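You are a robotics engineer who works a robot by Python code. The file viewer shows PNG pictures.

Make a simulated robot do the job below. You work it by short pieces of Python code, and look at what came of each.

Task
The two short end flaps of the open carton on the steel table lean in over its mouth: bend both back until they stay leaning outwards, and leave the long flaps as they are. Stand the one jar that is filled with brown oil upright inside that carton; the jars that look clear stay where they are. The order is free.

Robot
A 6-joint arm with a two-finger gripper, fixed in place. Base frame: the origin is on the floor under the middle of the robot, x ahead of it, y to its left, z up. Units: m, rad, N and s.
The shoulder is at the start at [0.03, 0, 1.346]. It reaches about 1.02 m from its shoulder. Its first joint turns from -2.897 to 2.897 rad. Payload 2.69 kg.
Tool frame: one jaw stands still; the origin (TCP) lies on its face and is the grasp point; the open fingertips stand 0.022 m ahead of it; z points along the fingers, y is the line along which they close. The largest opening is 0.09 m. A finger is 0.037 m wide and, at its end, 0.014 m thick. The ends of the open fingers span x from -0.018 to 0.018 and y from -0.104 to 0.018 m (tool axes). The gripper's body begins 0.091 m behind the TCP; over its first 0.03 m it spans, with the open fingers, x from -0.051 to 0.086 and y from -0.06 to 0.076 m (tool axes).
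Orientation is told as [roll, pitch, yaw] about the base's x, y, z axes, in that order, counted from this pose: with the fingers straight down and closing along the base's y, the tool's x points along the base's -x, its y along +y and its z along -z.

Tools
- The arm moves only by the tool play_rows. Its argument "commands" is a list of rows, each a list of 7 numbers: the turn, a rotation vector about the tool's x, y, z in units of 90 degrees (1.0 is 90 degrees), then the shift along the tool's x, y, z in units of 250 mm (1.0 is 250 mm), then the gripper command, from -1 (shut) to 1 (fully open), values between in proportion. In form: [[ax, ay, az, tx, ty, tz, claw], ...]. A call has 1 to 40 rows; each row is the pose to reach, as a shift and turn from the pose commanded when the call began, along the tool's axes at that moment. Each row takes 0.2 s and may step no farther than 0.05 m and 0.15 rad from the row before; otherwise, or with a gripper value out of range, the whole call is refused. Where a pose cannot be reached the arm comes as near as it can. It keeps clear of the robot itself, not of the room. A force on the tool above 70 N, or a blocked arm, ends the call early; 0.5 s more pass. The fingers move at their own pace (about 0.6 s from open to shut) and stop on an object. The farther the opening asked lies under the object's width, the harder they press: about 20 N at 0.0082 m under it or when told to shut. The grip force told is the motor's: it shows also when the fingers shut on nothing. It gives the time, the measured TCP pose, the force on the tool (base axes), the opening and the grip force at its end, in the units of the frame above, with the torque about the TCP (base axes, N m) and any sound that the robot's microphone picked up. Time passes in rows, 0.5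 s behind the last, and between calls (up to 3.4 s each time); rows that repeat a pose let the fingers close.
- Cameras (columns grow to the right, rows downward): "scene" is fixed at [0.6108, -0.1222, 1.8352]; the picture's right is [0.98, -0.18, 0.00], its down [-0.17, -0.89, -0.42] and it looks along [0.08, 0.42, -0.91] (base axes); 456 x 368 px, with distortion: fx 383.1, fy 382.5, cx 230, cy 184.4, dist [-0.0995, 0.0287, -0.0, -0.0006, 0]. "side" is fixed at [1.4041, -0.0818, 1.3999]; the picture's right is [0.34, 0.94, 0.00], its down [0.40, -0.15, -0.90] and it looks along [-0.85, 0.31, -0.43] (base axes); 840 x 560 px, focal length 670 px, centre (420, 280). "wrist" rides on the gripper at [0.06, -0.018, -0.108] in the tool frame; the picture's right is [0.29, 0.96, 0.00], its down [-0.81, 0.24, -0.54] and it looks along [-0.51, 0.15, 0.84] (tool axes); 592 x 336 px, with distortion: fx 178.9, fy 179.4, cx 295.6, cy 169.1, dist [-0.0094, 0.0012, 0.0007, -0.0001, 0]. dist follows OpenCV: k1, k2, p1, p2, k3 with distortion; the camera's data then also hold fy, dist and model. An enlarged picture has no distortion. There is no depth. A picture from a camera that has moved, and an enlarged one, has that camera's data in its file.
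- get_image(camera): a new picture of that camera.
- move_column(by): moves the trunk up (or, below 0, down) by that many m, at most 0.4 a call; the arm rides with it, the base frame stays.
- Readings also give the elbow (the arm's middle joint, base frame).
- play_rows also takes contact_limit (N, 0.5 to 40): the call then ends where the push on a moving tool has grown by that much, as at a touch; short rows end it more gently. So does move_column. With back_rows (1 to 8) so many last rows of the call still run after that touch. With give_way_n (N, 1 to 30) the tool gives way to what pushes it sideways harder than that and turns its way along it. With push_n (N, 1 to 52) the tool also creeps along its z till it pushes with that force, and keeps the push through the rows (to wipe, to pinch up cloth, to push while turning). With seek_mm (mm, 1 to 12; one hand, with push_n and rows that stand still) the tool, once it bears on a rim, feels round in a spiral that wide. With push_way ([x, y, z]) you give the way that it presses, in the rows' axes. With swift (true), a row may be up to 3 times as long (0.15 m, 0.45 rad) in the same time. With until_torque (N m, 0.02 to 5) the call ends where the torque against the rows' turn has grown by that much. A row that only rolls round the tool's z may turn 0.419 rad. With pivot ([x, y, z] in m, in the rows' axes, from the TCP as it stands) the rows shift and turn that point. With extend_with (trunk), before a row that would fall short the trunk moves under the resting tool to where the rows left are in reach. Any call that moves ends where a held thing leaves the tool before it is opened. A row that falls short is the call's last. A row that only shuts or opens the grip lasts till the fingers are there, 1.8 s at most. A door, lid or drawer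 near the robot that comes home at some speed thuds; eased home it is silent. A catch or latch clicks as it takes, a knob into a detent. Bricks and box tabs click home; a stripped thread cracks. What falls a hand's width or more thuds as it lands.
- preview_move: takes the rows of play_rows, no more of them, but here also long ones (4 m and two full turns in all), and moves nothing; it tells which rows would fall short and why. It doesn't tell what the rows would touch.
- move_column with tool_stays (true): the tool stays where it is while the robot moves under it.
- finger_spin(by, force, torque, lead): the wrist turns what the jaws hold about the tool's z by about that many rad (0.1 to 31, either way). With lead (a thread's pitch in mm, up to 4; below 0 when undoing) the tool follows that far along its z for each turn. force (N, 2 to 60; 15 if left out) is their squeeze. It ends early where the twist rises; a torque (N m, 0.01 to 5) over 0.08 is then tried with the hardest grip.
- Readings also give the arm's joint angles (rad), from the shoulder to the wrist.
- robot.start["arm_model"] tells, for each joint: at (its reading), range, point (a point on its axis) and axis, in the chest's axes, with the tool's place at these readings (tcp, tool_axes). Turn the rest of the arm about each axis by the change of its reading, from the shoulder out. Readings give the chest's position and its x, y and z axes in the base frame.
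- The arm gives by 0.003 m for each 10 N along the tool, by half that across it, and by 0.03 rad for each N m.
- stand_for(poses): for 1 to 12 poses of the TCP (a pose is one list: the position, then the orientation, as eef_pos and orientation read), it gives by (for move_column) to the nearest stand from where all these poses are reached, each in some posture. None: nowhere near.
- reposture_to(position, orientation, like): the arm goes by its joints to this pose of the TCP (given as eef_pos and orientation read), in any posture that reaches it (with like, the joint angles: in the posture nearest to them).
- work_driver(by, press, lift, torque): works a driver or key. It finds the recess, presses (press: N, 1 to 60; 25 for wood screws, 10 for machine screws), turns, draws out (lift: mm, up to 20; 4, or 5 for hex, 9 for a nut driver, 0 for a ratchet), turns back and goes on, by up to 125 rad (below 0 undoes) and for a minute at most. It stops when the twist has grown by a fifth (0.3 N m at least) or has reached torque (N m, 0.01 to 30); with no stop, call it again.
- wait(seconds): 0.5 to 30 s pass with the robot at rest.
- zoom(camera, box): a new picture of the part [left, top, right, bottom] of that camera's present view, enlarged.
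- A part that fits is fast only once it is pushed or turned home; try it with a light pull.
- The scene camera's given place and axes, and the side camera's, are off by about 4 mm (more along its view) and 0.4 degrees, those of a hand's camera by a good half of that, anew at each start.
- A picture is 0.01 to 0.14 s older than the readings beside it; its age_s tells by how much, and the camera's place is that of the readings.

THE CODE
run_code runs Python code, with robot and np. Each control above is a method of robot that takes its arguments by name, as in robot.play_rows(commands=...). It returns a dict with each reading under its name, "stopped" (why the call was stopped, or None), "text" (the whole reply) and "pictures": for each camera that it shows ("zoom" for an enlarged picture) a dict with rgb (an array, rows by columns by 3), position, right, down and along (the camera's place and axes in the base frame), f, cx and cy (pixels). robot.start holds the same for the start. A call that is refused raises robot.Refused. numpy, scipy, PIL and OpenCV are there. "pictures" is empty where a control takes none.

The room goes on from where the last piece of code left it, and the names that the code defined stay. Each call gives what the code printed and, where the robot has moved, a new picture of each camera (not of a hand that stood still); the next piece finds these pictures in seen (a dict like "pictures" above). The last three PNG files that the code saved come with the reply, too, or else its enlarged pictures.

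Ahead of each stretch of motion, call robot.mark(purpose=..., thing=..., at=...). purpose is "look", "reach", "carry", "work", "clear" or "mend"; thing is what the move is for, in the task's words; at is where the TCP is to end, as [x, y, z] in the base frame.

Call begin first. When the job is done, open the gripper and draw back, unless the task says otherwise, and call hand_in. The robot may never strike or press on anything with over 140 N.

Request:
begin()

```text
The code runs in /workdir/runs/start0.
time: 0.0
eef_pos: [0.4303, 0.1106, 1.2022]
orientation: [0.002, -0.002, 0.0]
wrist_force: [0.5, -0.4, 0.0]
moment: [-0.01, 0.02, 0.01]
opening: 0.0899
grip_force: 0.0
joint angles: [-0.278, 0.321, 0.0, 2.189, -0.003, 0.634, 0.281]
elbow: [0.1893, 0.0458, 1.7175]
trunk travel left (down, up): [-0.415, 0.125]
chest position: [-0.0027, -0.0038, 1.3462]
chest axes: [[1.0, 0.0004, 0.0016], [-0.0004, 1.0, 0.0034], [-0.0016, -0.0034, 1.0]]
at 0 s; pictures: scene, wrist, side
```

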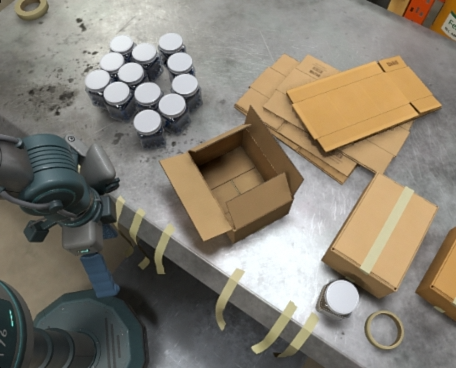

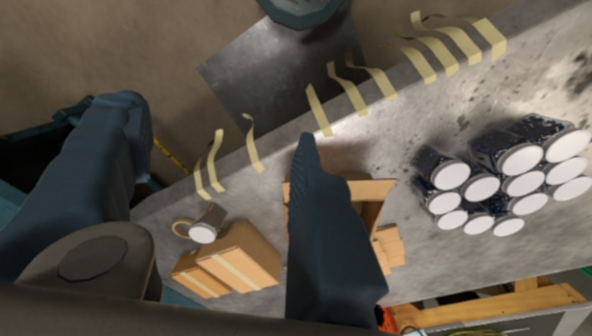

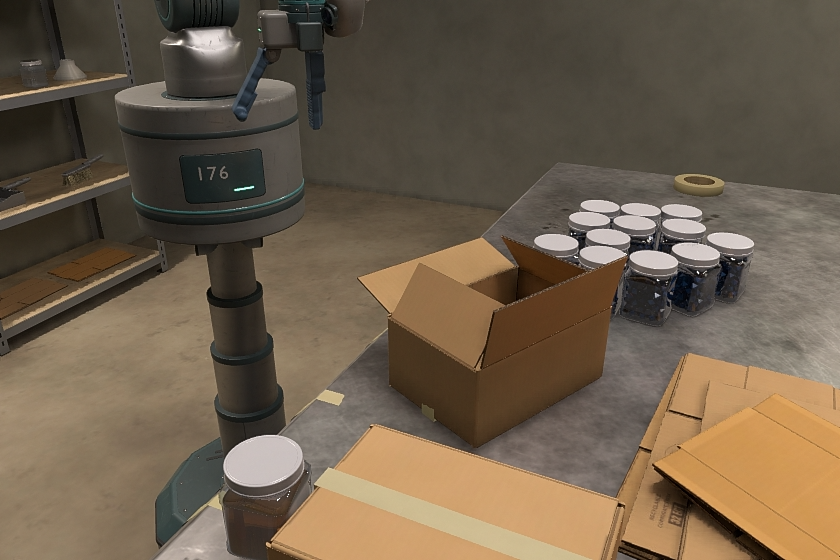

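```python
import numpy as np, cv2
from PIL import Image
print(robot.start.keys())
print(robot.start['arm_model'])
for k,p in robot.start['pictures'].items():
    print(k,{a:b for a,b in p.items() if a!='rgb'})
Z={}
Z['sc_box']=robot.zoom(camera='scene',box=[150,95,320,265])['pictures']['zoom']
Z['sd_box']=robot.zoom(camera='side',box=[345,215,645,455])['pictures']['zoom']
Z['sd_jar']=robot.zoom(camera='side',box=[190,410,350,560])['pictures']['zoom']
for k,p in Z.items():
    print(k,p['rgb'].shape,{a:b for a,b in p.items() if a!='rgb'})
    Image.fromarray(p['rgb']).save(k+'.png')
```

```text
dict_keys(['stopped', 'text', 'time', 'eef_pos', 'orientation', 'wrist_force', 'moment', 'opening', 'grip_force', 'joint angles', 'elbow', 'trunk travel left (down, up)', 'chest position', 'chest axes', 'pictures', 'arm_model'])
{'at': [-0.27786, 0.32062, 0.0, 2.18864, -0.00367, 0.63338, 0.28047], 'range': [[-2.86234, 2.86234], [-1.46608, 2.05949], [0.0, 0.0], [0.03491, 2.56563], [-2.86234, 2.86234], [-2.00713, 2.00713], [-3.00197, 3.00197]], 'point': [[0.0319, 0.004, -0.1731], [0.0321, 0.0046, 0.0], [0.0692, 0.0155, 0.1154], [0.1917, 0.0513, 0.3721], [0.2904, 0.0792, 0.2986], [0.4347, 0.1198, 0.0928], [0.4346, 0.1194, 0.0228]], 'axis': [[-0.0016, -0.0034, -1.0], [-0.2744, 0.9616, -0.0029], [0.0, 0.0, 0.0], [-0.2744, 0.9616, -0.0029], [0.567, 0.1594, -0.8081], [-0.2773, 0.9608, -0.0051], [-0.0021, -0.0059, -1.0]], 'slides': [False, False, False, False, False, False, False], 'tcp': [0.4342, 0.1184, -0.1452], 'tool_axes': [[-1.0, -0.0004, 0.0021], [-0.0004, 1.0, -0.0059], [-0.0021, -0.0059, -1.0]]}
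scene {'position': array([ 0.6108, -0.1222,  1.8352]), 'right': array([ 0.983 , -0.1836,  0.    ]), 'down': array([-0.1663, -0.8903, -0.4239]), 'along': array([ 0.0778,  0.4167, -0.9057]), 'f': 383.1, 'cx': 230.0, 'cy': 184.4, 'fy': 382.5, 'dist': array([-0.0995,  0.0287, -0.    , -0.0006,  0.    ]), 'model': 'radial', 'age_s': 0.042}
wrist {'position': array([0.3708, 0.0915, 1.3122]), 'right': array([-2.885e-01,  9.575e-01,  8.000e-04]), 'down': array([0.8078, 0.2429, 0.5371]), 'along': array([ 0.514 ,  0.1556, -0.8436]), 'f': 178.9, 'cx': 295.6, 'cy': 169.1, 'fy': 179.4, 'dist': array([-0.0094,  0.0012,  0.0007, -0.0001,  0.    ]), 'model': 'radial', 'age_s': 0.045}
side {'position': array([ 1.4041, -0.0818,  1.3999]), 'right': array([0.3446, 0.9388, 0.    ]), 'down': array([ 0.4013, -0.1473, -0.904 ]), 'along': array([-0.8486,  0.3115, -0.4275]), 'f': 670.0, 'cx': 420.0, 'cy': 280.0, 'age_s': 0.019}
sc_box (373, 456, 3) {'position': array([ 0.6108, -0.1222,  1.8352]), 'right': array([ 0.983 , -0.1836,  0.    ]), 'down': array([-0.1663, -0.8903, -0.4239]), 'along': array([ 0.0778,  0.4167, -0.9057]), 'f': 829.2, 'cx': 216.8, 'cy': 195.9, 'age_s': 0.042}
sd_box (560, 840, 3) {'position': array([ 1.4041, -0.0818,  1.3999]), 'right': array([0.3446, 0.9388, 0.    ]), 'down': array([ 0.4013, -0.1473, -0.904 ]), 'along': array([-0.8486,  0.3115, -0.4275]), 'f': 1563.2, 'cx': 245.0, 'cy': 151.7, 'age_s': 0.019}
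sd_jar (560, 840, 3) {'position': array([ 1.4041, -0.0818,  1.3999]), 'right': array([0.3446, 0.9388, 0.    ]), 'down': array([ 0.4013, -0.1473, -0.904 ]), 'along': array([-0.8486,  0.3115, -0.4275]), 'f': 2501.2, 'cx': 980.0, 'cy': -485.3, 'age_s': 0.019}
at 0 s; pictures: sc_box.png, sd_box.png, sd_jar.png
```

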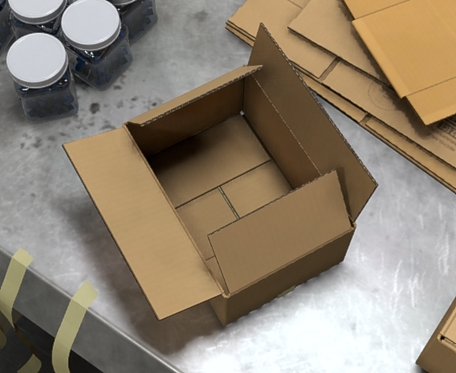

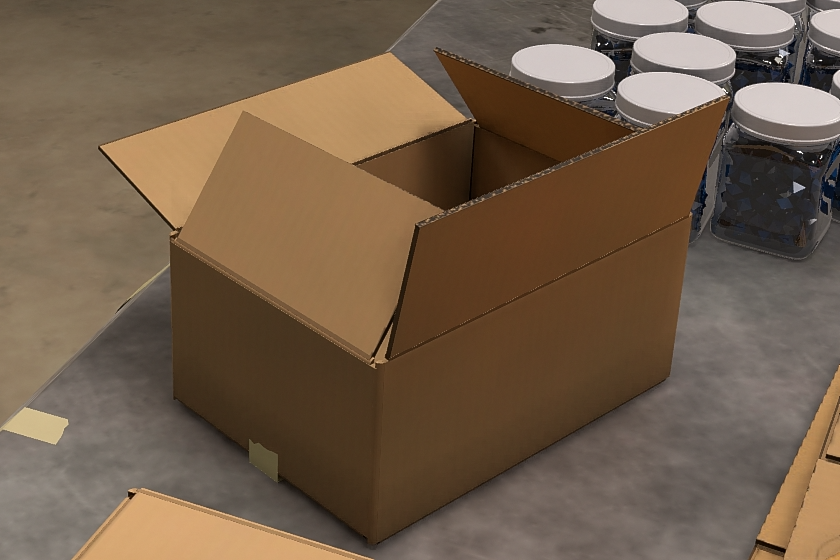

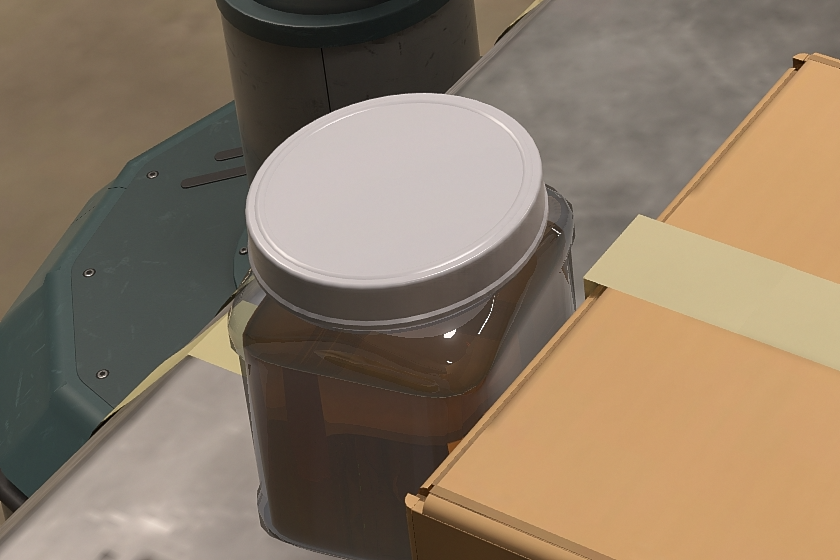

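```python
def ray(p,u,v):
    if 'dist' in p and p.get('dist') is not None:
        K=np.array([[p['f'],0,p['cx']],[0,p.get('fy',p['f']),p['cy']],[0,0,1]])
        x,y=cv2.undistortPoints(np.array([[[u,v]]],float),K,np.array(p['dist'],float))[0,0]
    else:
        x,y=(u-p['cx'])/p['f'],(v-p['cy'])/p['f']
    d=x*np.array(p['right'])+y*np.array(p['down'])+np.array(p['along'])
    return np.array(p['position']),d/np.linalg.norm(d)
def tri(*obs):
    A=np.zeros((3,3));b=np.zeros(3);R=[ray(*o) for o in obs]
    for o,d in R:
        M=np.eye(3)-np.outer(d,d);A+=M;b+=M@o
    x=np.linalg.solve(A,b)
    return x,[round(float(np.linalg.norm(np.cross(x-o,d))),4) for o,d in R]
def onz(p,u,v,z):
    o,d=ray(p,u,v);return o+d*(z-o[2])/d[2]
def proj(p,X):
    X=np.atleast_2d(X)-p['position']
    c=np.stack([X@p['right'],X@p['down'],X@p['along']],1)
    if p.get('dist') is not None:
        K=np.array([[p['f'],0,p['cx']],[0,p.get('fy',p['f']),p['cy']],[0,0,1]])
        return cv2.projectPoints(c,np.zeros(3),np.zeros(3),K,np.array(p['dist'],float))[0][:,0]
    return np.stack([p['cx']+p['f']*c[:,0]/c[:,2],p['cy']+p['f']*c[:,1]/c[:,2]],1)
np.set_printoptions(precision=4,suppress=True)
def up(p,name,s=2):
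    im=Image.fromarray(p['rgb']);im.resize((int(im.width*s),int(im.height*s)),Image.LANCZOS).save(name)
up(Z['sc_box'],'a.png',2.5)
Z['sc_jar']=robot.zoom(camera='scene',box=[295,260,385,335])['pictures']['zoom']
up(Z['sc_jar'],'b.png',2)
Z['sd_cl']=robot.zoom(camera='side',box=[520,180,770,340])['pictures']['zoom']
up(Z['sd_cl'],'c.png',1.3)
S,D=Z['sc_box'],Z['sd_box']
pts={'nearflap tipL':((208,234),(243,111)),'nearflap tipR':((337,170),(445,211)),
'farflap tipL':((139,124),(434,49)),
'longL near':((159,320),(98,147)),'longL far':((63,145),(390,52)),
'longR near':((378,185),(417,224)),'longR far':((262,23),(729,96)),
'rim nearL':((224,296),(173,237)),'rim nearR':((355,227),(380,364)),'rim farL':((127,124),(473,121)),
'bot nearL':((223,326),(174,399)),'bot nearR':((345,260),(374,545))}
P={}
for k,(a,b) in pts.items():
    P[k],e=tri((S,*a),(D,*b));print(k,P[k],e)
```

```text
nearflap tipL [0.6607 0.1936 1.0517] [0.0038, 0.0038]
nearflap tipR [0.808  0.2421 1.0519] [0.0023, 0.0023]
farflap tipL [0.6101 0.3356 1.0505] [0.0033, 0.0033]
longL near [0.5972 0.126  1.0122] [0.0033, 0.0033]
longL far [0.5224 0.3474 1.0135] [0.0022, 0.0022]
longR near [0.8413 0.2103 1.0672] [0.0023, 0.0023]
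longR far [0.7661 0.4323 1.0672] [0.0017, 0.0017]
rim nearL [0.6693 0.1481 0.9848] [0.003, 0.003]
rim nearR [0.8274 0.2011 0.9852] [0.0019, 0.0019]
rim farL [0.5963 0.3735 0.9906] [0.0032, 0.0032]
bot nearL [0.6687 0.1466 0.8766] [0.0029, 0.0029]
bot nearR [0.8313 0.2009 0.8788] [0.0024, 0.0024]
at 0 s; pictures: a.png, b.png, c.png
```

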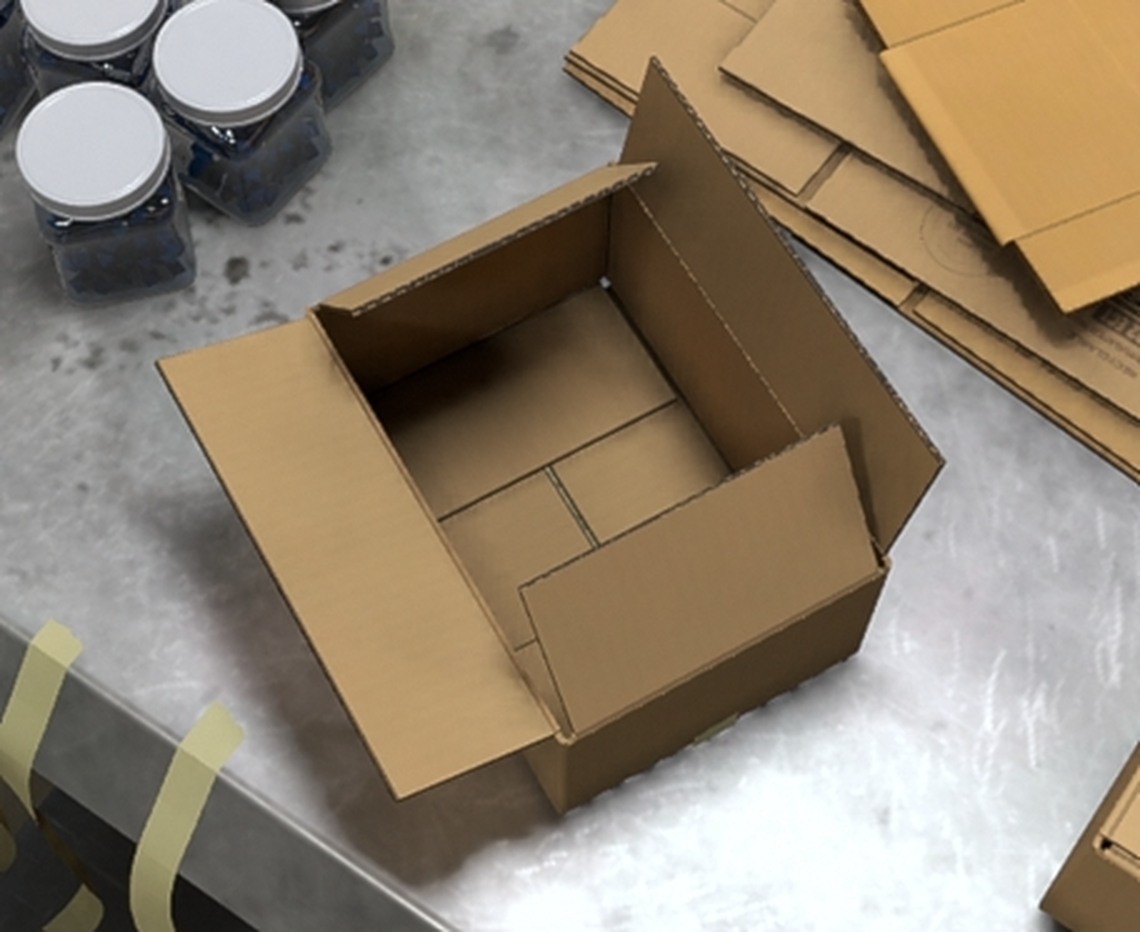

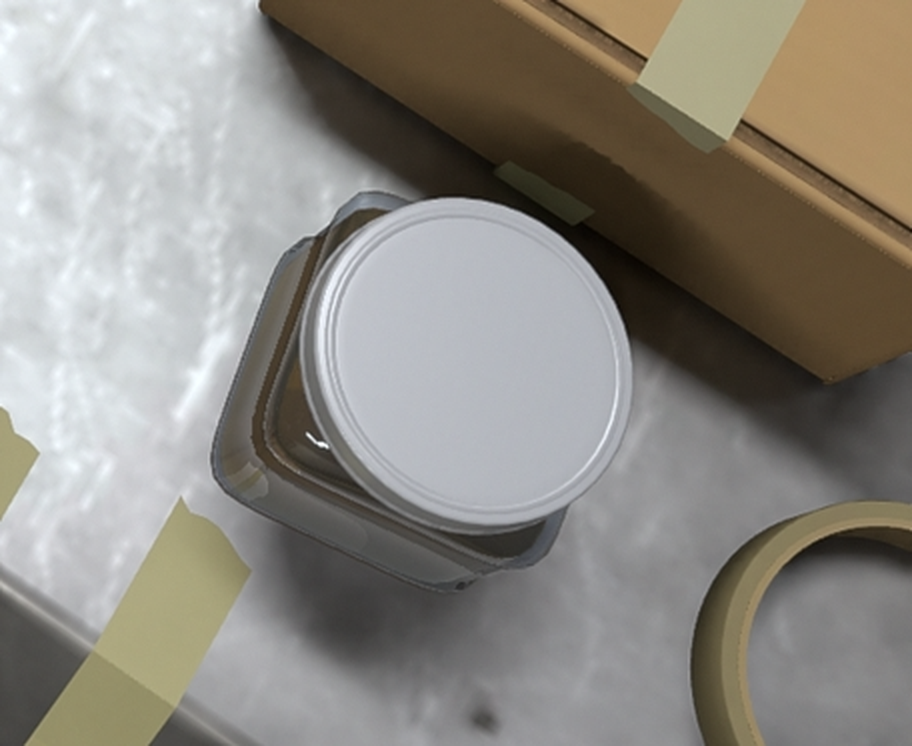

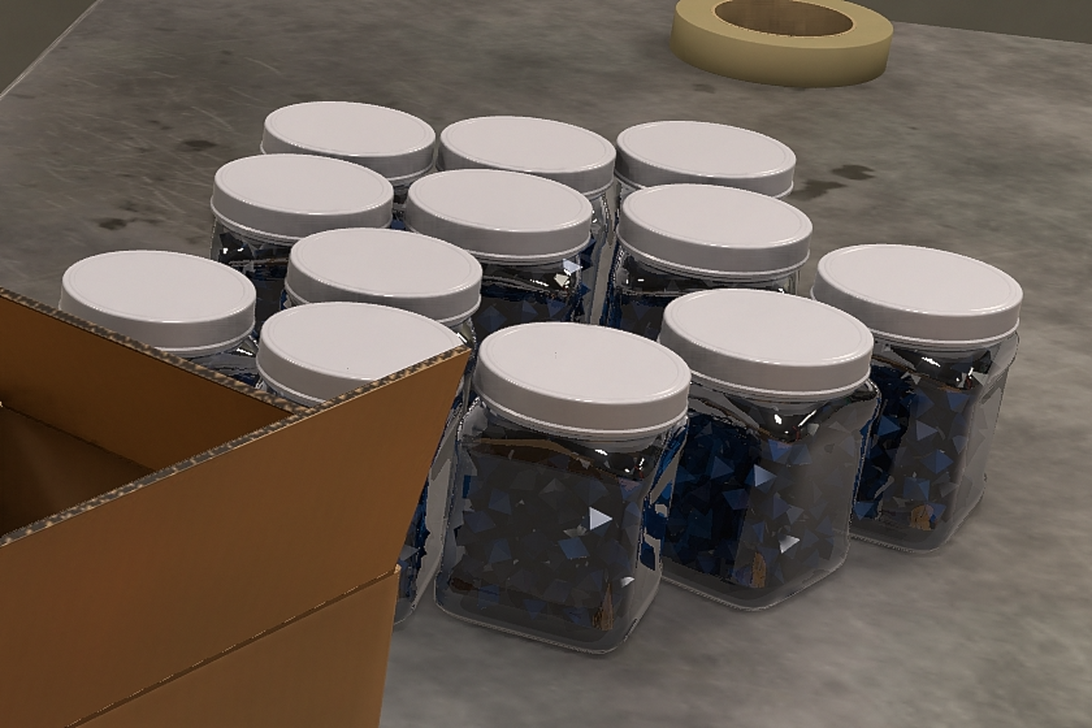

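```python
Z['sd_gr']=robot.zoom(camera='side',box=[200,0,410,140])['pictures']['zoom']
Z['sc_gr']=robot.zoom(camera='scene',box=[0,170,170,310])['pictures']['zoom']
Z['wr0']=robot.zoom(camera='wrist',box=[150,140,450,310])['pictures']['zoom']
up(Z['sd_gr'],'a.png',1.3);up(Z['sc_gr'],'b.png',2);up(Z['wr0'],'c.png',2)
print(tri((Z['sc_jar'],474/2,361/2),(Z['sd_jar'],395,188)))
print(Z['wr0']['rgb'].shape)
tcp=np.array(robot.start['eef_pos'])
for k in ['sd_gr','sc_gr']:
    print(k,proj(Z[k],[tcp,tcp+[0,0,-.022],tcp+[0,0.014,-.022],tcp+[0,-0.09,0],tcp+[0,-0.104,-.022]])*(1.3 if k=='sd_gr' else 2))
```

```text
(array([ 0.8801, -0.0456,  0.9721]), [0.0028, 0.0028])
(335, 592, 3)
sd_gr [[587.9803 593.3125]
 [593.3152 672.2725]
 [642.2588 668.4472]
 [259.2336 616.6462]
 [215.6341 701.7911]]
sc_gr [[565.4109 346.6743]
 [584.6053 365.5114]
 [582.6954 327.5624]
 [577.7806 614.4324]
 [599.8952 669.3212]]
at 0 s; pictures: a.png, b.png, c.png
```

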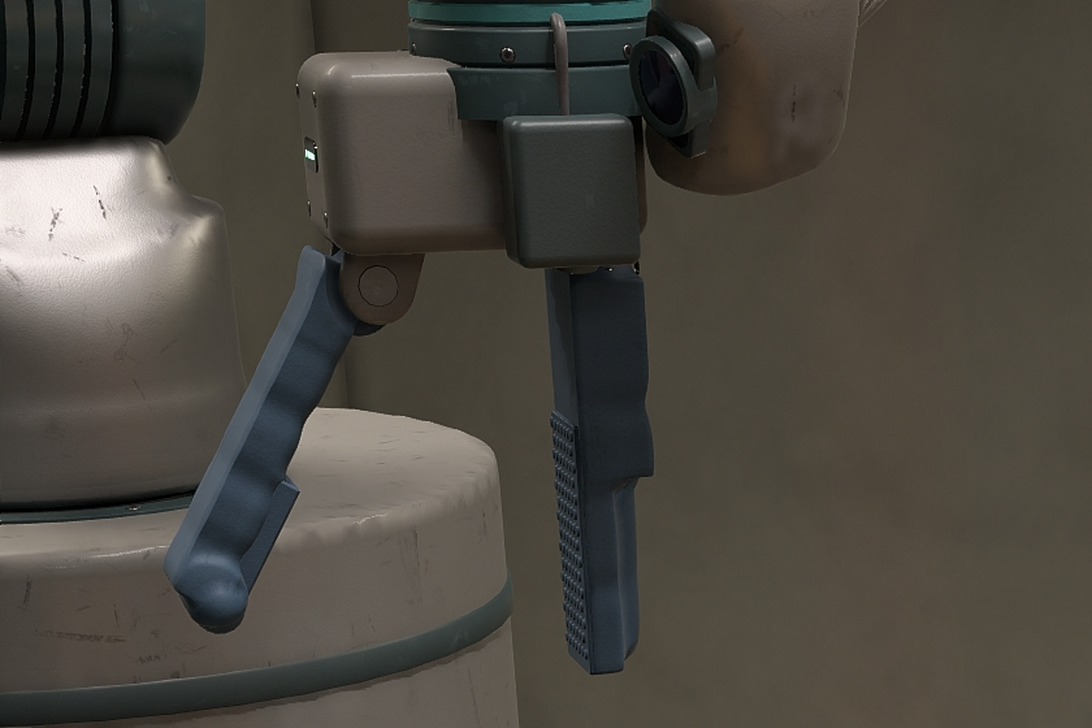

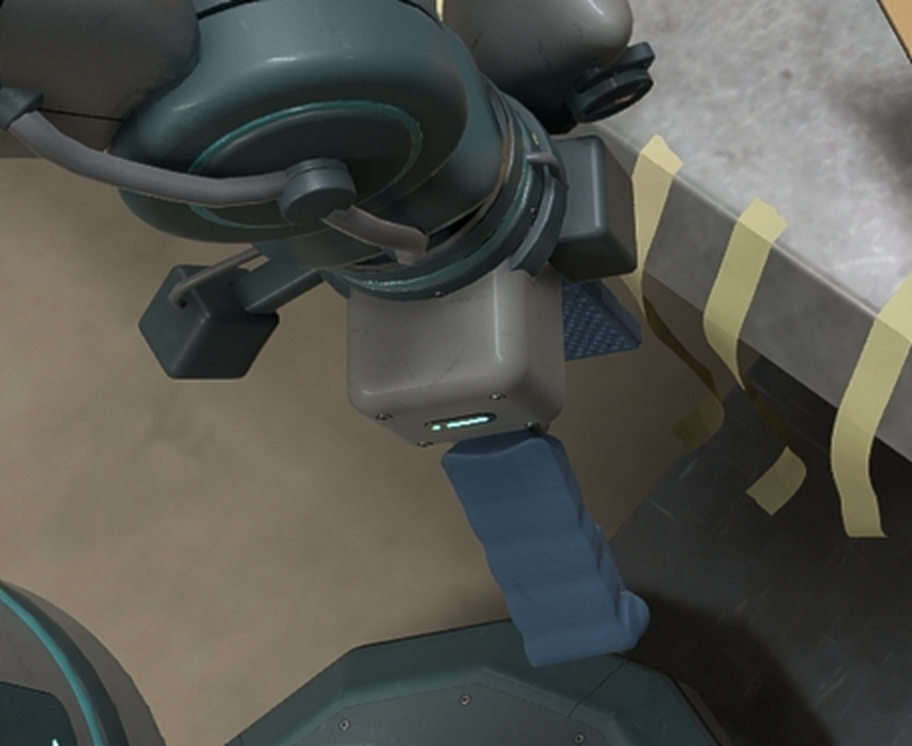

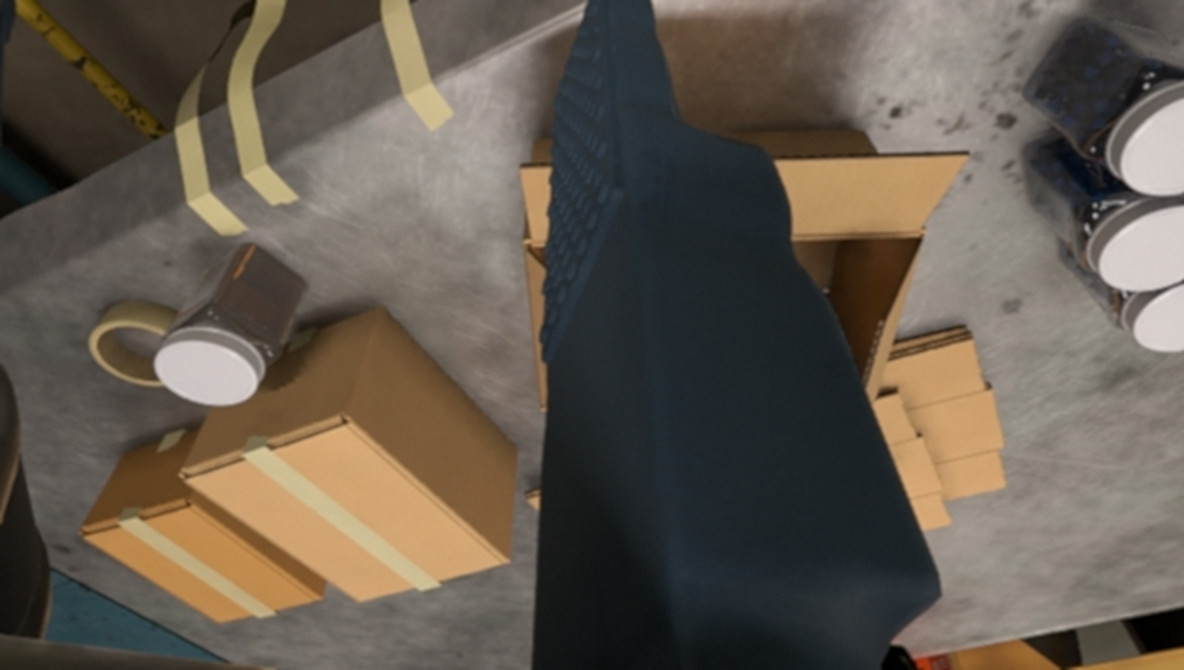

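```python
Z['sd_f']=robot.zoom(camera='side',box=[210,40,350,135])['pictures']['zoom']
up(Z['sd_f'],'a.png',1.5)
up(robot.start['pictures']['wrist'],'b.png',2.2)
up(robot.start['pictures']['scene'],'c.png',2.5)
def onplane(p,u,v,p0,n):
    o,d=ray(p,u,v);return o+d*((np.array(p0)-o)@n)/(d@n)
for nm,(u,v) in dict(pivot=(378,285),padtop=(298,490),padbot=(248,592),tip=(222,632),outer=(165,562),fixtip=(591,673),fixtipo=(622,672),fixpadtop=(577,428),fixstep=(652,475)).items():
    print(nm,onplane(Z['sd_gr'],u/1.3,v/1.3,tcp+[0.018,0,0],np.array([1,0,0]))-tcp)
p=Z['sc_jar']
for uv in [(316,361),(632,361),(474,198),(474,526)]:
    print(onz(p,uv[0]/2,uv[1]/2,0.972))
p=Z['sd_jar']
for uv in [(247,212),(543,165),(410,93),(370,285)]:
    print(onz(p,uv[0],uv[1],0.972))
```

```text
pivot [ 0.018  -0.0529  0.0861]
padtop [ 0.018  -0.0785  0.0357]
padbot [ 0.018  -0.0941  0.0103]
tip [ 0.018  -0.102   0.0003]
outer [ 0.018  -0.1145  0.0195]
fixtip [ 0.018  -0.0042 -0.0181]
fixtipo [ 0.018   0.0044 -0.0185]
fixpadtop [ 0.018  -0.0035  0.0475]
fixstep [0.018  0.0161 0.0341]
[ 0.8441 -0.036   0.972 ]
[ 0.9164 -0.0495  0.972 ]
[ 0.8918 -0.0068  0.972 ]
[ 0.869  -0.0778  0.972 ]
[ 0.8766 -0.0848  0.972 ]
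[ 0.8845 -0.0113  0.972 ]
[ 0.8432 -0.0391  0.972 ]
[ 0.9137 -0.0593  0.972 ]
at 0 s; pictures: a.png, b.png, c.png
```

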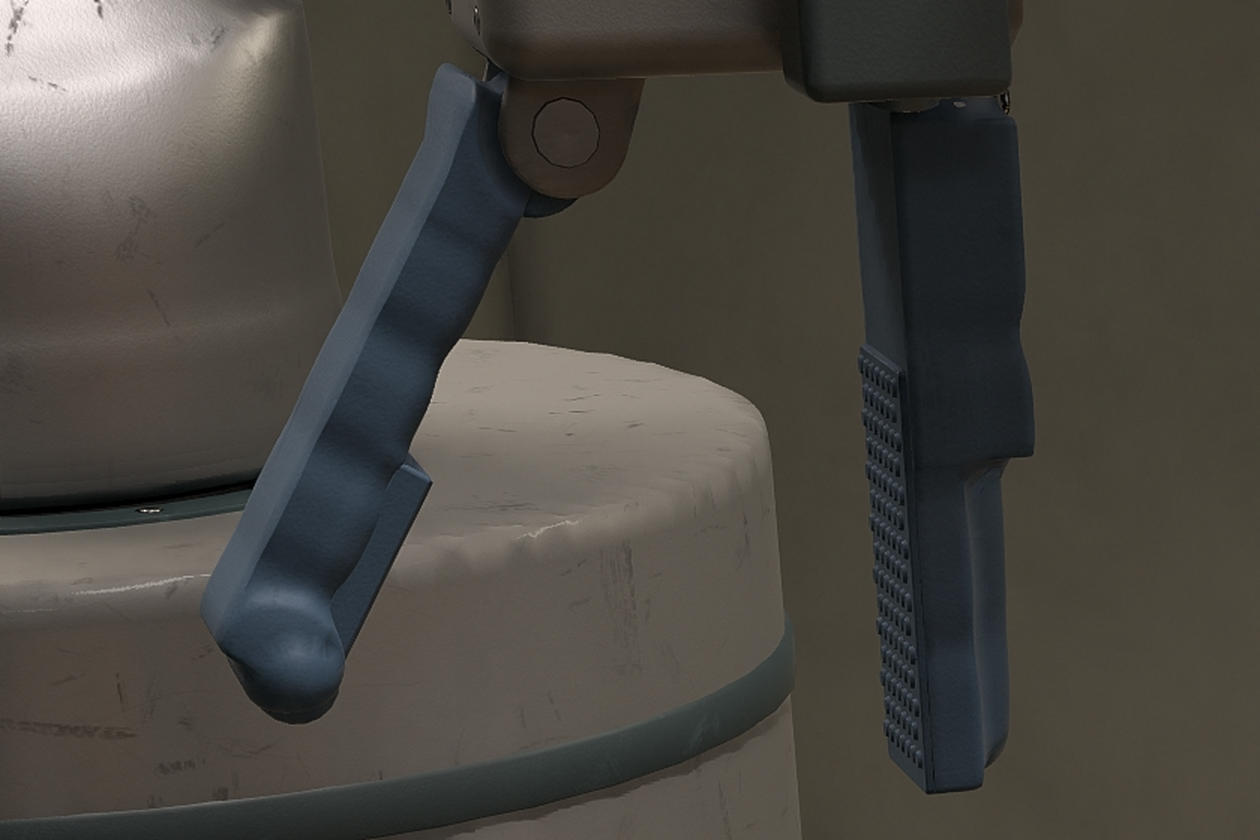

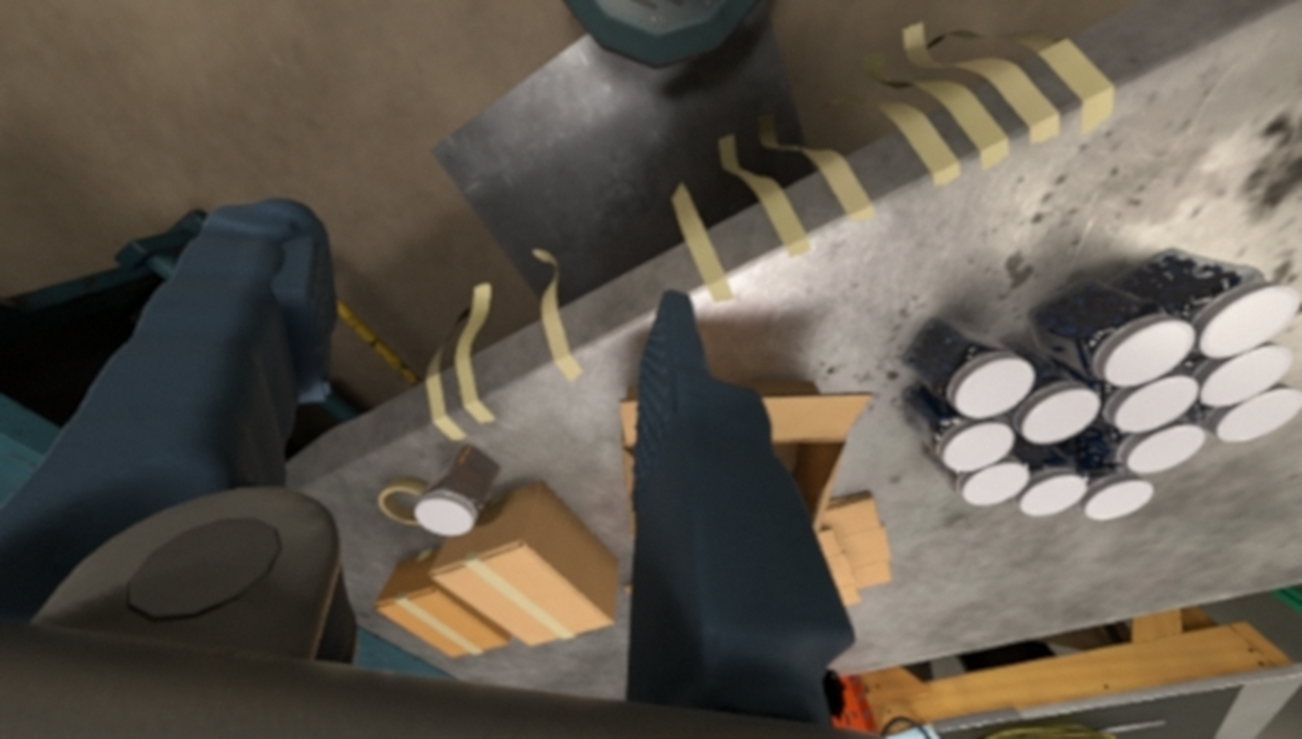

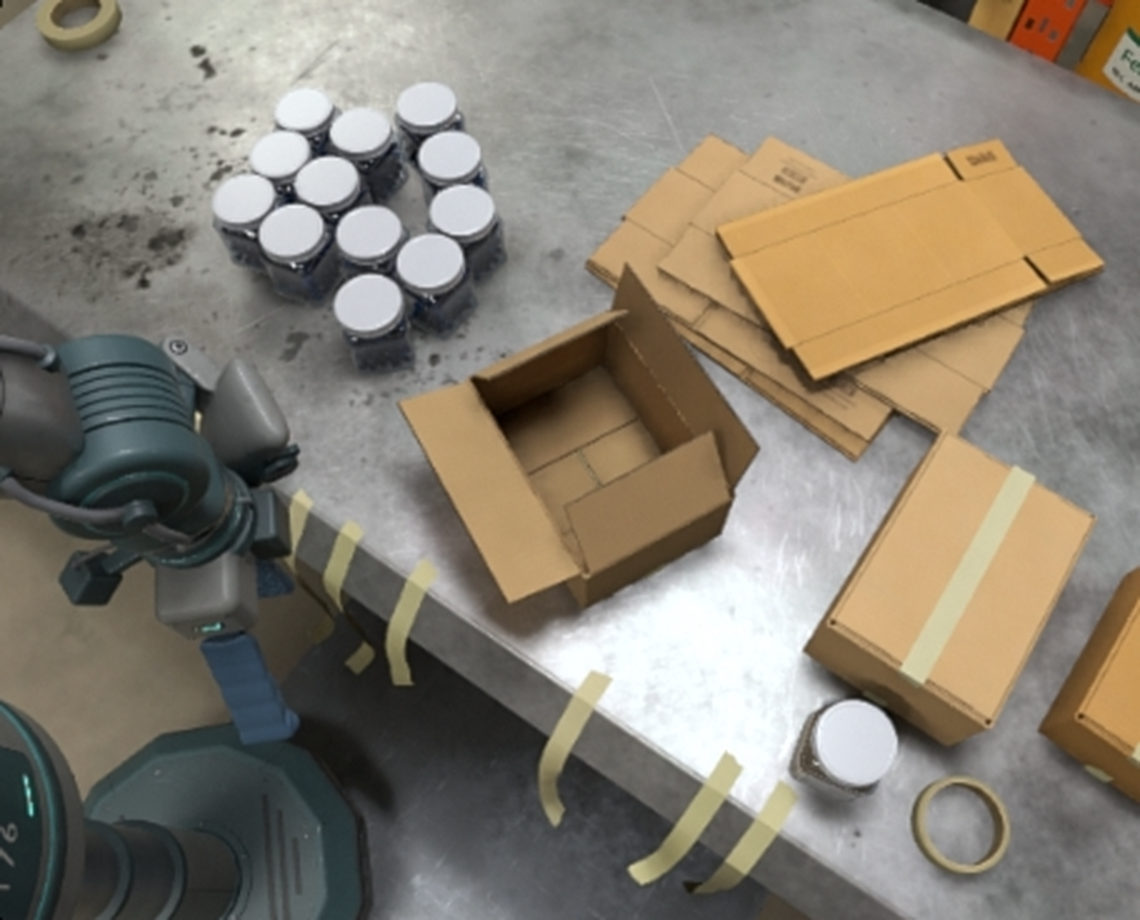

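```python
Z['sc_cb']=robot.zoom(camera='scene',box=[270,165,450,345])['pictures']['zoom']
Z['sd_cb']=robot.zoom(camera='side',box=[190,370,480,560])['pictures']['zoom']
Z['sc_cl']=robot.zoom(camera='scene',box=[70,20,230,160])['pictures']['zoom']
up(Z['sc_cb'],'a.png',2.5);up(Z['sd_cb'],'b.png',1);up(Z['sc_cl'],'c.png',2)
for yaw in [-2.1,-0.55,1.0,0.32,-1.25,1.9,2.6]:
    print(yaw,robot.stand_for(poses=[[0.88,-0.045,0.955,0,0,yaw],[0.88,-0.045,1.19,0,0,yaw]])['text'])
```

```text
-2.1 by: None
-0.55 by: None
1.0 by: None
0.32 by: None
-1.25 by: None
1.9 by: None
2.6 by: None
at 0 s; pictures: scene, wrist, side, a.png, b.png, c.png
```

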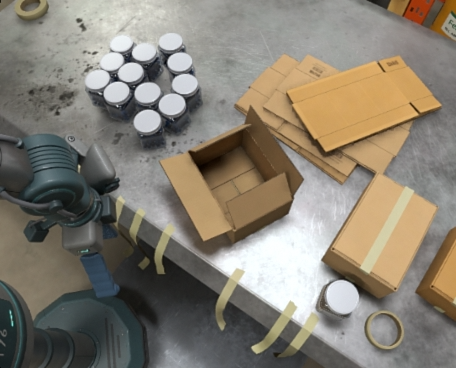

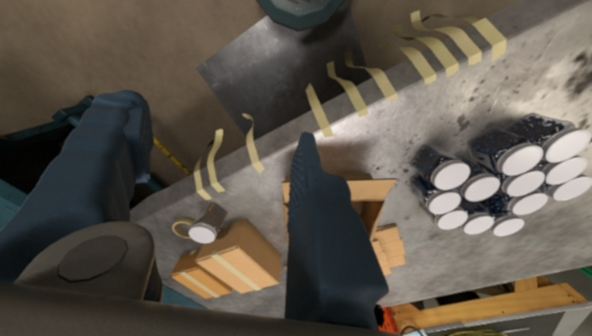

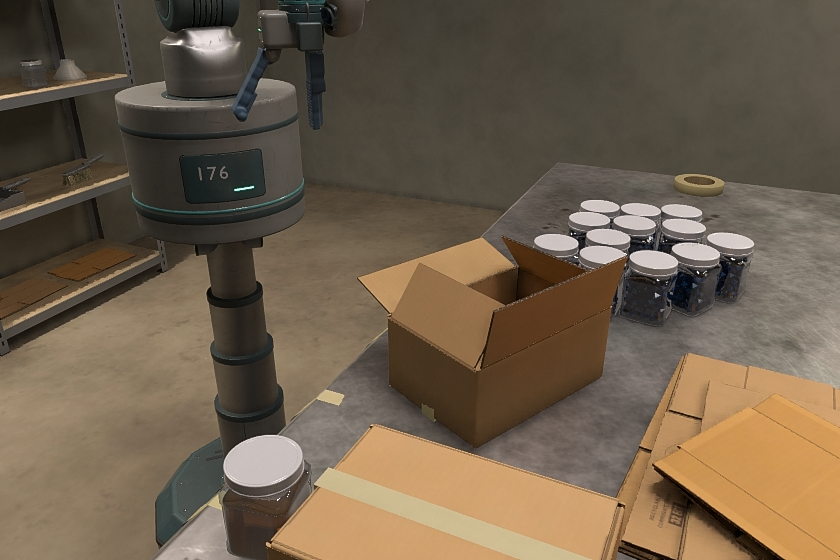

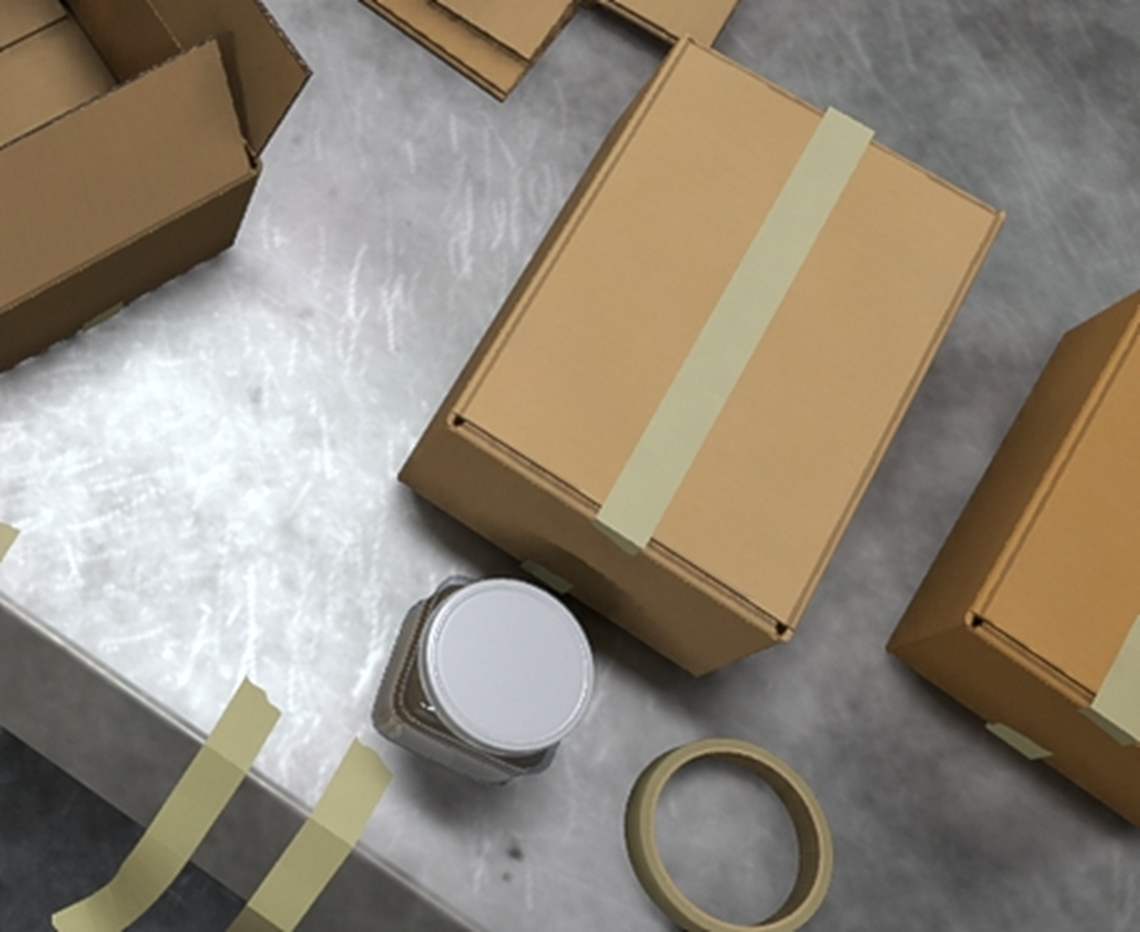

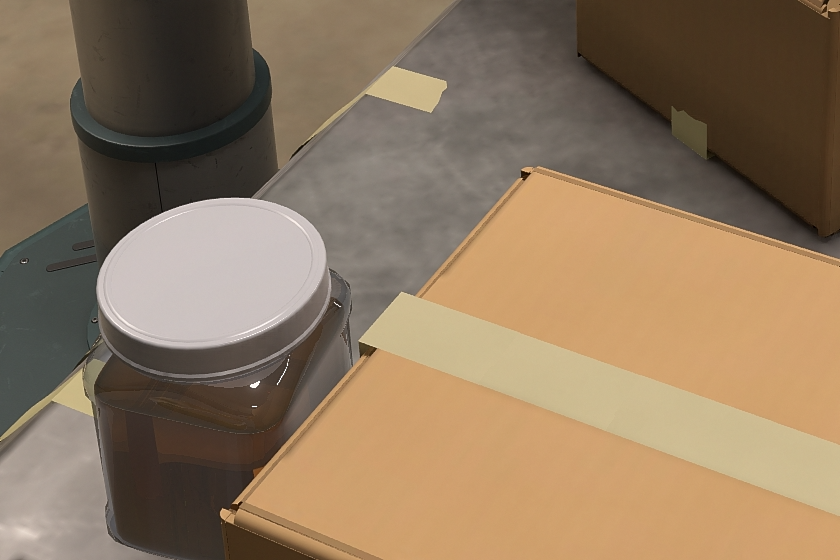

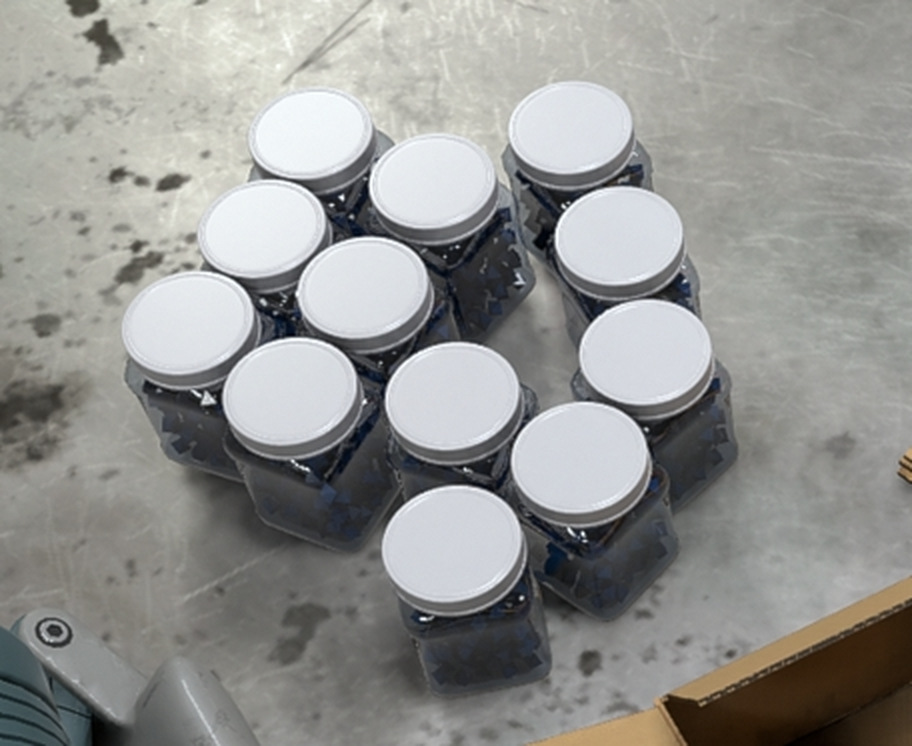

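```python
from scipy.spatial.transform import Rotation as Rot, Slerp
from scipy.optimize import least_squares
W=Z['wr0'];SC=Z['sc_cb'];DC=Z['sd_cb'];SL=Z['sc_cl'];DL=Z['sd_cl'];W0=robot.start['pictures']['wrist']
def o(cam,p,u,v,s=1): return (cam,p,(u+.5)/s-.5,(v+.5)/s-.5)
obs={
'nfL':[o(0,S,520,586,2.5),o(1,D,243,111)],
'ffL':[o(0,S,354,313,2.5),o(1,D,435,49)],
'lLn':[o(0,S,398,799,2.5),o(1,D,98,147),o(2,W,521,165,2)],
'lLf':[o(0,S,157,361,2.5),o(1,D,390,52),o(2,W,969,153,2)],
'lRn':[o(0,S,943,462,2.5),o(1,D,417,224)],
'lRf':[o(0,S,655,58,2.5),o(1,D,728,96)],
'rnL':[o(0,S,562,741,2.5),o(1,D,172,237)],
'rnR':[o(0,S,888,565,2.5),o(1,D,381,364)],
'rfL':[o(0,S,314,309,2.5),o(1,D,473,121),o(2,W,925,230,2)],
'bnL':[o(0,S,560,814,2.5),o(1,D,174,399)],
'bnR':[o(0,S,861,651,2.5),o(1,D,374,545)],
'lid':[o(0,Z['sc_jar'],474,361,2),o(1,Z['sd_jar'],394,186),o(2,W,207,371,2)],
'cb1':[o(0,SC,457,421,2.5),o(1,DC,526,175),o(2,W,343,418,2)],
'cb2':[o(0,SC,783,629,2.5),o(1,DC,236,507),o(2,W,185,475,2)],
'tp1':[o(0,SC,596,517,2.5),o(1,DC,402,292),o(2,W,264,446,2)],
'tp2':[o(0,SC,643,546,2.5),o(1,DC,360,341),o(2,W,243,454,2)],
'j1':[o(0,SL,453,544,2),o(1,DL,159,286,1.3),o(2,W0,996,388,2.2)],
'j2':[o(0,SL,580,458,2),o(1,DL,362,342,1.3),o(2,W0,979,447,2.2)],
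'j3':[o(0,SL,646,351,2),o(1,DL,584,362,1.3),o(2,W0,995,484,2.2)],
'j4':[o(0,SL,619,236,2),o(1,DL,768,327,1.3),o(2,W0,1054,493,2.2)],
'j5':[o(0,SL,571,129,2),o(1,DL,920,279,1.3),o(2,W0,1119,498,2.2)],
'j6':[o(0,SL,189,322,2),o(1,DL,349,128,1.3),o(2,W0,1249,319,2.2)],
'j7':[o(0,SL,311,134,2),o(1,DL,706,149,1.3)],
'ft':[o(0,Z['sc_gr'],641,347,2),o(1,Z['sd_f'],926,793,1.5)],
}
def corr(p,c):
    q=dict(p);R=Rot.from_rotvec(c[3:]).as_matrix()
    q['position']=np.array(p['position'])+c[:3]
    for k in ('right','down','along'): q[k]=R@np.array(p[k])
    return q
names=list(obs);X0=np.array([tri(*[x[1:] for x in obs[n]])[0] for n in names])
def res(x):
    C=x[:18].reshape(3,6);X=x[18:].reshape(-1,3);r=[]
    for i,n in enumerate(names):
        for cam,p,u,v in obs[n]:
            oo,d=ray(corr(p,C[cam]),u,v);w=X[i]-oo
            r+=list(np.cross(w/np.linalg.norm(w),d)/[.0009,.0008,.003][cam])
    for cam,s in enumerate([1,1,.6]): r+=list(C[cam,:3]/(.004*s))+list(C[cam,3:]/(.005*s))
    r+=list((X[names.index('ft')]-(tcp+[0.0184,0,-.022]))/.0015)
    return np.array(r)
sol=least_squares(res,np.r_[np.zeros(18),X0.ravel()],loss='soft_l1')
CC=sol.x[:18].reshape(3,6);P=dict(zip(names,sol.x[18:].reshape(-1,3)))
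print(CC,sol.cost)
for n,x in zip(names,X0): print(n,P[n],x)
# jar body orientation
pj=corr(Z['sc_jar'],CC[0])
for a,b,z in [((235,500),(440,588),.885),((213,450),(275,272),.885)]:
    A,B=onz(pj,a[0]/2,a[1]/2,z),onz(pj,b[0]/2,b[1]/2,z);d=B-A
    print(A,B,np.degrees(np.arctan2(d[1],d[0])),np.cross(d/np.linalg.norm(d),P['lid']-A)[2])
# pad in the wrist picture
for uv in [(300,402),(272,250),(290,203),(210,215)]:
    print(onplane(W0,uv[0]/2.2,uv[1]/2.2,tcp+[-0.018,0,0],np.array([1,0,0]))-tcp)
```

```text
[[ 0.0005 -0.0047  0.0022  0.0012  0.0025  0.0027]
 [-0.0003  0.0025 -0.001   0.0006 -0.0014 -0.0021]
 [ 0.0039  0.0005 -0.0046 -0.0015 -0.0011 -0.0012]] 11.37572695963665
nfL [0.659  0.1957 1.0476] [0.6604 0.1937 1.0515]
ffL [0.6104 0.3378 1.0468] [0.6125 0.3344 1.0512]
lLn [0.5954 0.1281 1.0083] [0.5953 0.1276 1.0101]
lLf [0.5192 0.3516 1.0089] [0.5187 0.3508 1.0115]
lRn [0.8404 0.2128 1.0638] [0.8404 0.211  1.0668]
lRf [0.7649 0.4359 1.0635] [0.7657 0.4323 1.0672]
rnL [0.6682 0.1494 0.9812] [0.6697 0.1475 0.9852]
rnR [0.8271 0.2041 0.982 ] [0.8275 0.2021 0.9853]
rfL [0.5913 0.3794 0.9843] [0.5902 0.3791 0.9866]
bnL [0.6677 0.1487 0.8727] [0.6696 0.1467 0.8773]
bnR [0.8296 0.2036 0.8741] [0.8304 0.2013 0.878 ]
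lid [ 0.8793 -0.0448  0.9697] [ 0.8792 -0.0455  0.971 ]
cb1 [0.8843 0.0622 0.9835] [0.8841 0.0614 0.9857]
cb2 [ 0.9974 -0.0538  0.9846] [ 0.9974 -0.0542  0.9864]
tp1 [0.9316 0.008  0.9874] [0.9315 0.0071 0.9896]
tp2 [ 0.9481 -0.0086  0.987 ] [ 0.9481 -0.009   0.9891]
j1 [0.4947 0.5037 0.97  ] [0.4938 0.5025 0.9733]
j2 [0.568  0.5468 0.9697] [0.5671 0.5455 0.9731]
j3 [0.613  0.6117 0.9704] [0.6122 0.61   0.9737]
j4 [0.6081 0.6993 0.9693] [0.6066 0.6979 0.972 ]
j5 [0.5906 0.7873 0.9697] [0.5892 0.7853 0.9729]
j6 [0.3611 0.6802 0.9701] [0.3603 0.6775 0.9736]
j7 [0.438  0.8114 0.9698] [0.4437 0.8015 0.9764]
ft [0.4477 0.1105 1.181 ] [0.451  0.1087 1.1853]
[ 0.836  -0.0591  0.885 ] [ 0.8806 -0.0887  0.885 ] -33.548267322457875 0.03586170040693985
[ 0.8339 -0.0464  0.885 ] [ 0.8619 -0.0066  0.885 ] 54.90107879191624 -0.036219965853382
[-0.018  -0.0531  0.07  ]
[-0.018  -0.0842  0.0324]
[-0.018  -0.0994  0.0063]
[-0.018  -0.1018  0.0244]
at 0 s; pictures: none, as the robot has not moved
```

```python
R0=np.diag([-1.,1,-1])
def Rof(rpy): return Rot.from_euler('xyz',rpy).as_matrix()@R0
def rpyof(R): return Rot.from_matrix(R@R0).as_euler('xyz')
def Rt(yaw,tilt,roll=0): return Rof([np.radians(roll),-np.radians(tilt),np.radians(yaw)])
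am=robot.start['arm_model']
def fk(q,dz=0):
    T=np.eye(4);pts=[]
    for i in range(7):
        p=np.array(am['point'][i]);pts.append((T@np.r_[p,1])[:3])
        a=np.array(am['axis'][i])
        if not a.any(): continue
        R=Rot.from_rotvec(a/np.linalg.norm(a)*(q[i]-am['at'][i])).as_matrix()
        M=np.eye(4);M[:3,:3]=R;M[:3,3]=p-R@p;T=T@M
    A=np.array(robot.start['chest axes']).T;c=np.array(robot.start['chest position'])+[0,0,dz]
    return c+A@(T@np.r_[am['tcp'],1])[:3],A@T[:3,:3]@np.array(am['tool_axes']).T,c+np.array(pts)@A.T
def ik(p,R,dz=0,q0=None):
    idx=[0,1,3,4,5,6];q0=np.array(am['at'] if q0 is None else q0);rg=np.array(am['range'])[idx]
    def f(x):
        q=np.zeros(7);q[idx]=x;a,b,_=fk(q,dz)
        return np.r_[a-p,.3*Rot.from_matrix(b@R.T).as_rotvec()]
    s=least_squares(f,np.clip(q0[idx],rg[:,0]+1e-4,rg[:,1]-1e-4),bounds=(rg[:,0],rg[:,1]));q=np.zeros(7);q[idx]=s.x
    return q,np.linalg.norm(s.fun)
print(fk(am['at'])[0])
J=P['lid'].copy()
for tilt in [22,25,28,32]:
    R=Rt(56,tilt);g=J+R[:,1]*.038+[0,0,-.012]
    for dz in [-.08,-.12,-.16]:
        print(tilt,dz,ik(g,R,dz),ik(g+[0,0,.06],R,dz)[1])
    print(robot.stand_for(poses=[list(g)+list(rpyof(R)),list(g+[0,0,.06])+list(rpyof(R))])['text'])
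# pod & camera shape
for nm,a,b in [('podlens',(612,92),(660,88)),('boxled',(462,422),(311,154)),('darkbox',(633,272),(519,264))]:
    x,e=tri((corr(Z['sc_gr'],CC[0]),a[0]/2,a[1]/2),(corr(Z['sd_gr'],CC[1]),b[0]/1.3,b[1]/1.3));print(nm,R0@(x-tcp),e)
for uv in [(710,194),(820,168),(842,130),(858,20)]:
    print([R0@(onplane(corr(Z['sd_gr'],CC[1]),uv[0]/1.3,uv[1]/1.3,tcp+[xx,0,0],np.array([1,0,0]))-tcp) for xx in (0,0.03)])
```

```text
[0.4317 0.1153 1.2021]
22 -0.08 (array([ 0.1278,  1.4854,  0.    ,  0.4131,  0.386 ,  1.0951, -1.2577]), np.float64(2.1406992361044768e-11)) 7.974037307849713e-13
22 -0.12 (array([ 0.1278,  1.3994,  0.    ,  0.4855,  0.3835,  1.1077, -1.252 ]), np.float64(4.035598812147103e-08)) 4.604336979768065e-11
22 -0.16 (array([ 0.1278,  1.3359,  0.    ,  0.5105,  0.3766,  1.1435, -1.2361]), np.float64(2.1287870455976152e-11)) 1.3546251990317692e-09
by: None
25 -0.08 (array([ 0.141 ,  1.4496,  0.    ,  0.5026,  0.4574,  1.0367, -1.3235]), np.float64(6.002618643218991e-11)) 2.3062724432476487e-09
25 -0.12 (array([ 0.141 ,  1.3699,  0.    ,  0.5612,  0.452 ,  1.0556, -1.3129]), np.float64(4.992274106909077e-10)) 1.7300155225526005e-08
25 -0.16 (array([ 0.141 ,  1.3067,  0.    ,  0.5849,  0.4427,  1.0912, -1.2934]), np.float64(1.5426676203017812e-08)) 3.630854834252254e-13
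by: None
28 -0.08 (array([ 0.1541,  1.4271,  0.    ,  0.5659,  0.531 ,  0.9954, -1.3906]), np.float64(1.2839355634914456e-08)) 1.0385581966530536e-09
28 -0.12 (array([ 0.1541,  1.3496,  0.    ,  0.6196,  0.5235,  1.0159, -1.3764]), np.float64(9.182446362201251e-12)) 1.061469732441496e-09
28 -0.16 (array([ 0.1542,  1.2859,  0.    ,  0.6436,  0.5118,  1.0503, -1.3536]), np.float64(1.039564443269581e-09)) 2.2057021482587693e-09
by: None
32 -0.08 (array([ 0.1713,  1.4086,  0.    ,  0.6291,  0.6326,  0.9571, -1.4827]), np.float64(1.8401935374132787e-09)) 9.078965935649607e-11
32 -0.12 (array([ 0.1713,  1.3318,  0.    ,  0.6808,  0.6224,  0.9775, -1.4648]), np.float64(3.229073277522989e-08)) 2.8398912472186342e-11
32 -0.16 (array([ 0.1713,  1.2669,  0.    ,  0.7066,  0.6077,  1.0094, -1.4379]), np.float64(4.813517997865318e-11)) 2.6870266314260618e-11
by: None
podlens [-0.0518  0.0213 -0.1321] [0.0002, 0.0002]
boxled [-0.0018 -0.061  -0.1145] [0.001, 0.001]
darkbox [-0.0442 -0.0167 -0.0904] [0.0005, 0.0005]
[array([ 0.    ,  0.0451, -0.1015]), array([-0.03  ,  0.0379, -0.1044])]
[array([ 0.    ,  0.076 , -0.1071]), array([-0.03  ,  0.0678, -0.1099])]
[array([-0.    ,  0.0826, -0.1167]), array([-0.03  ,  0.0742, -0.1191])]
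[array([ 0.    ,  0.0881, -0.1442]), array([-0.03  ,  0.0795, -0.1458])]
at 0 s; pictures: scene, wrist, side
```

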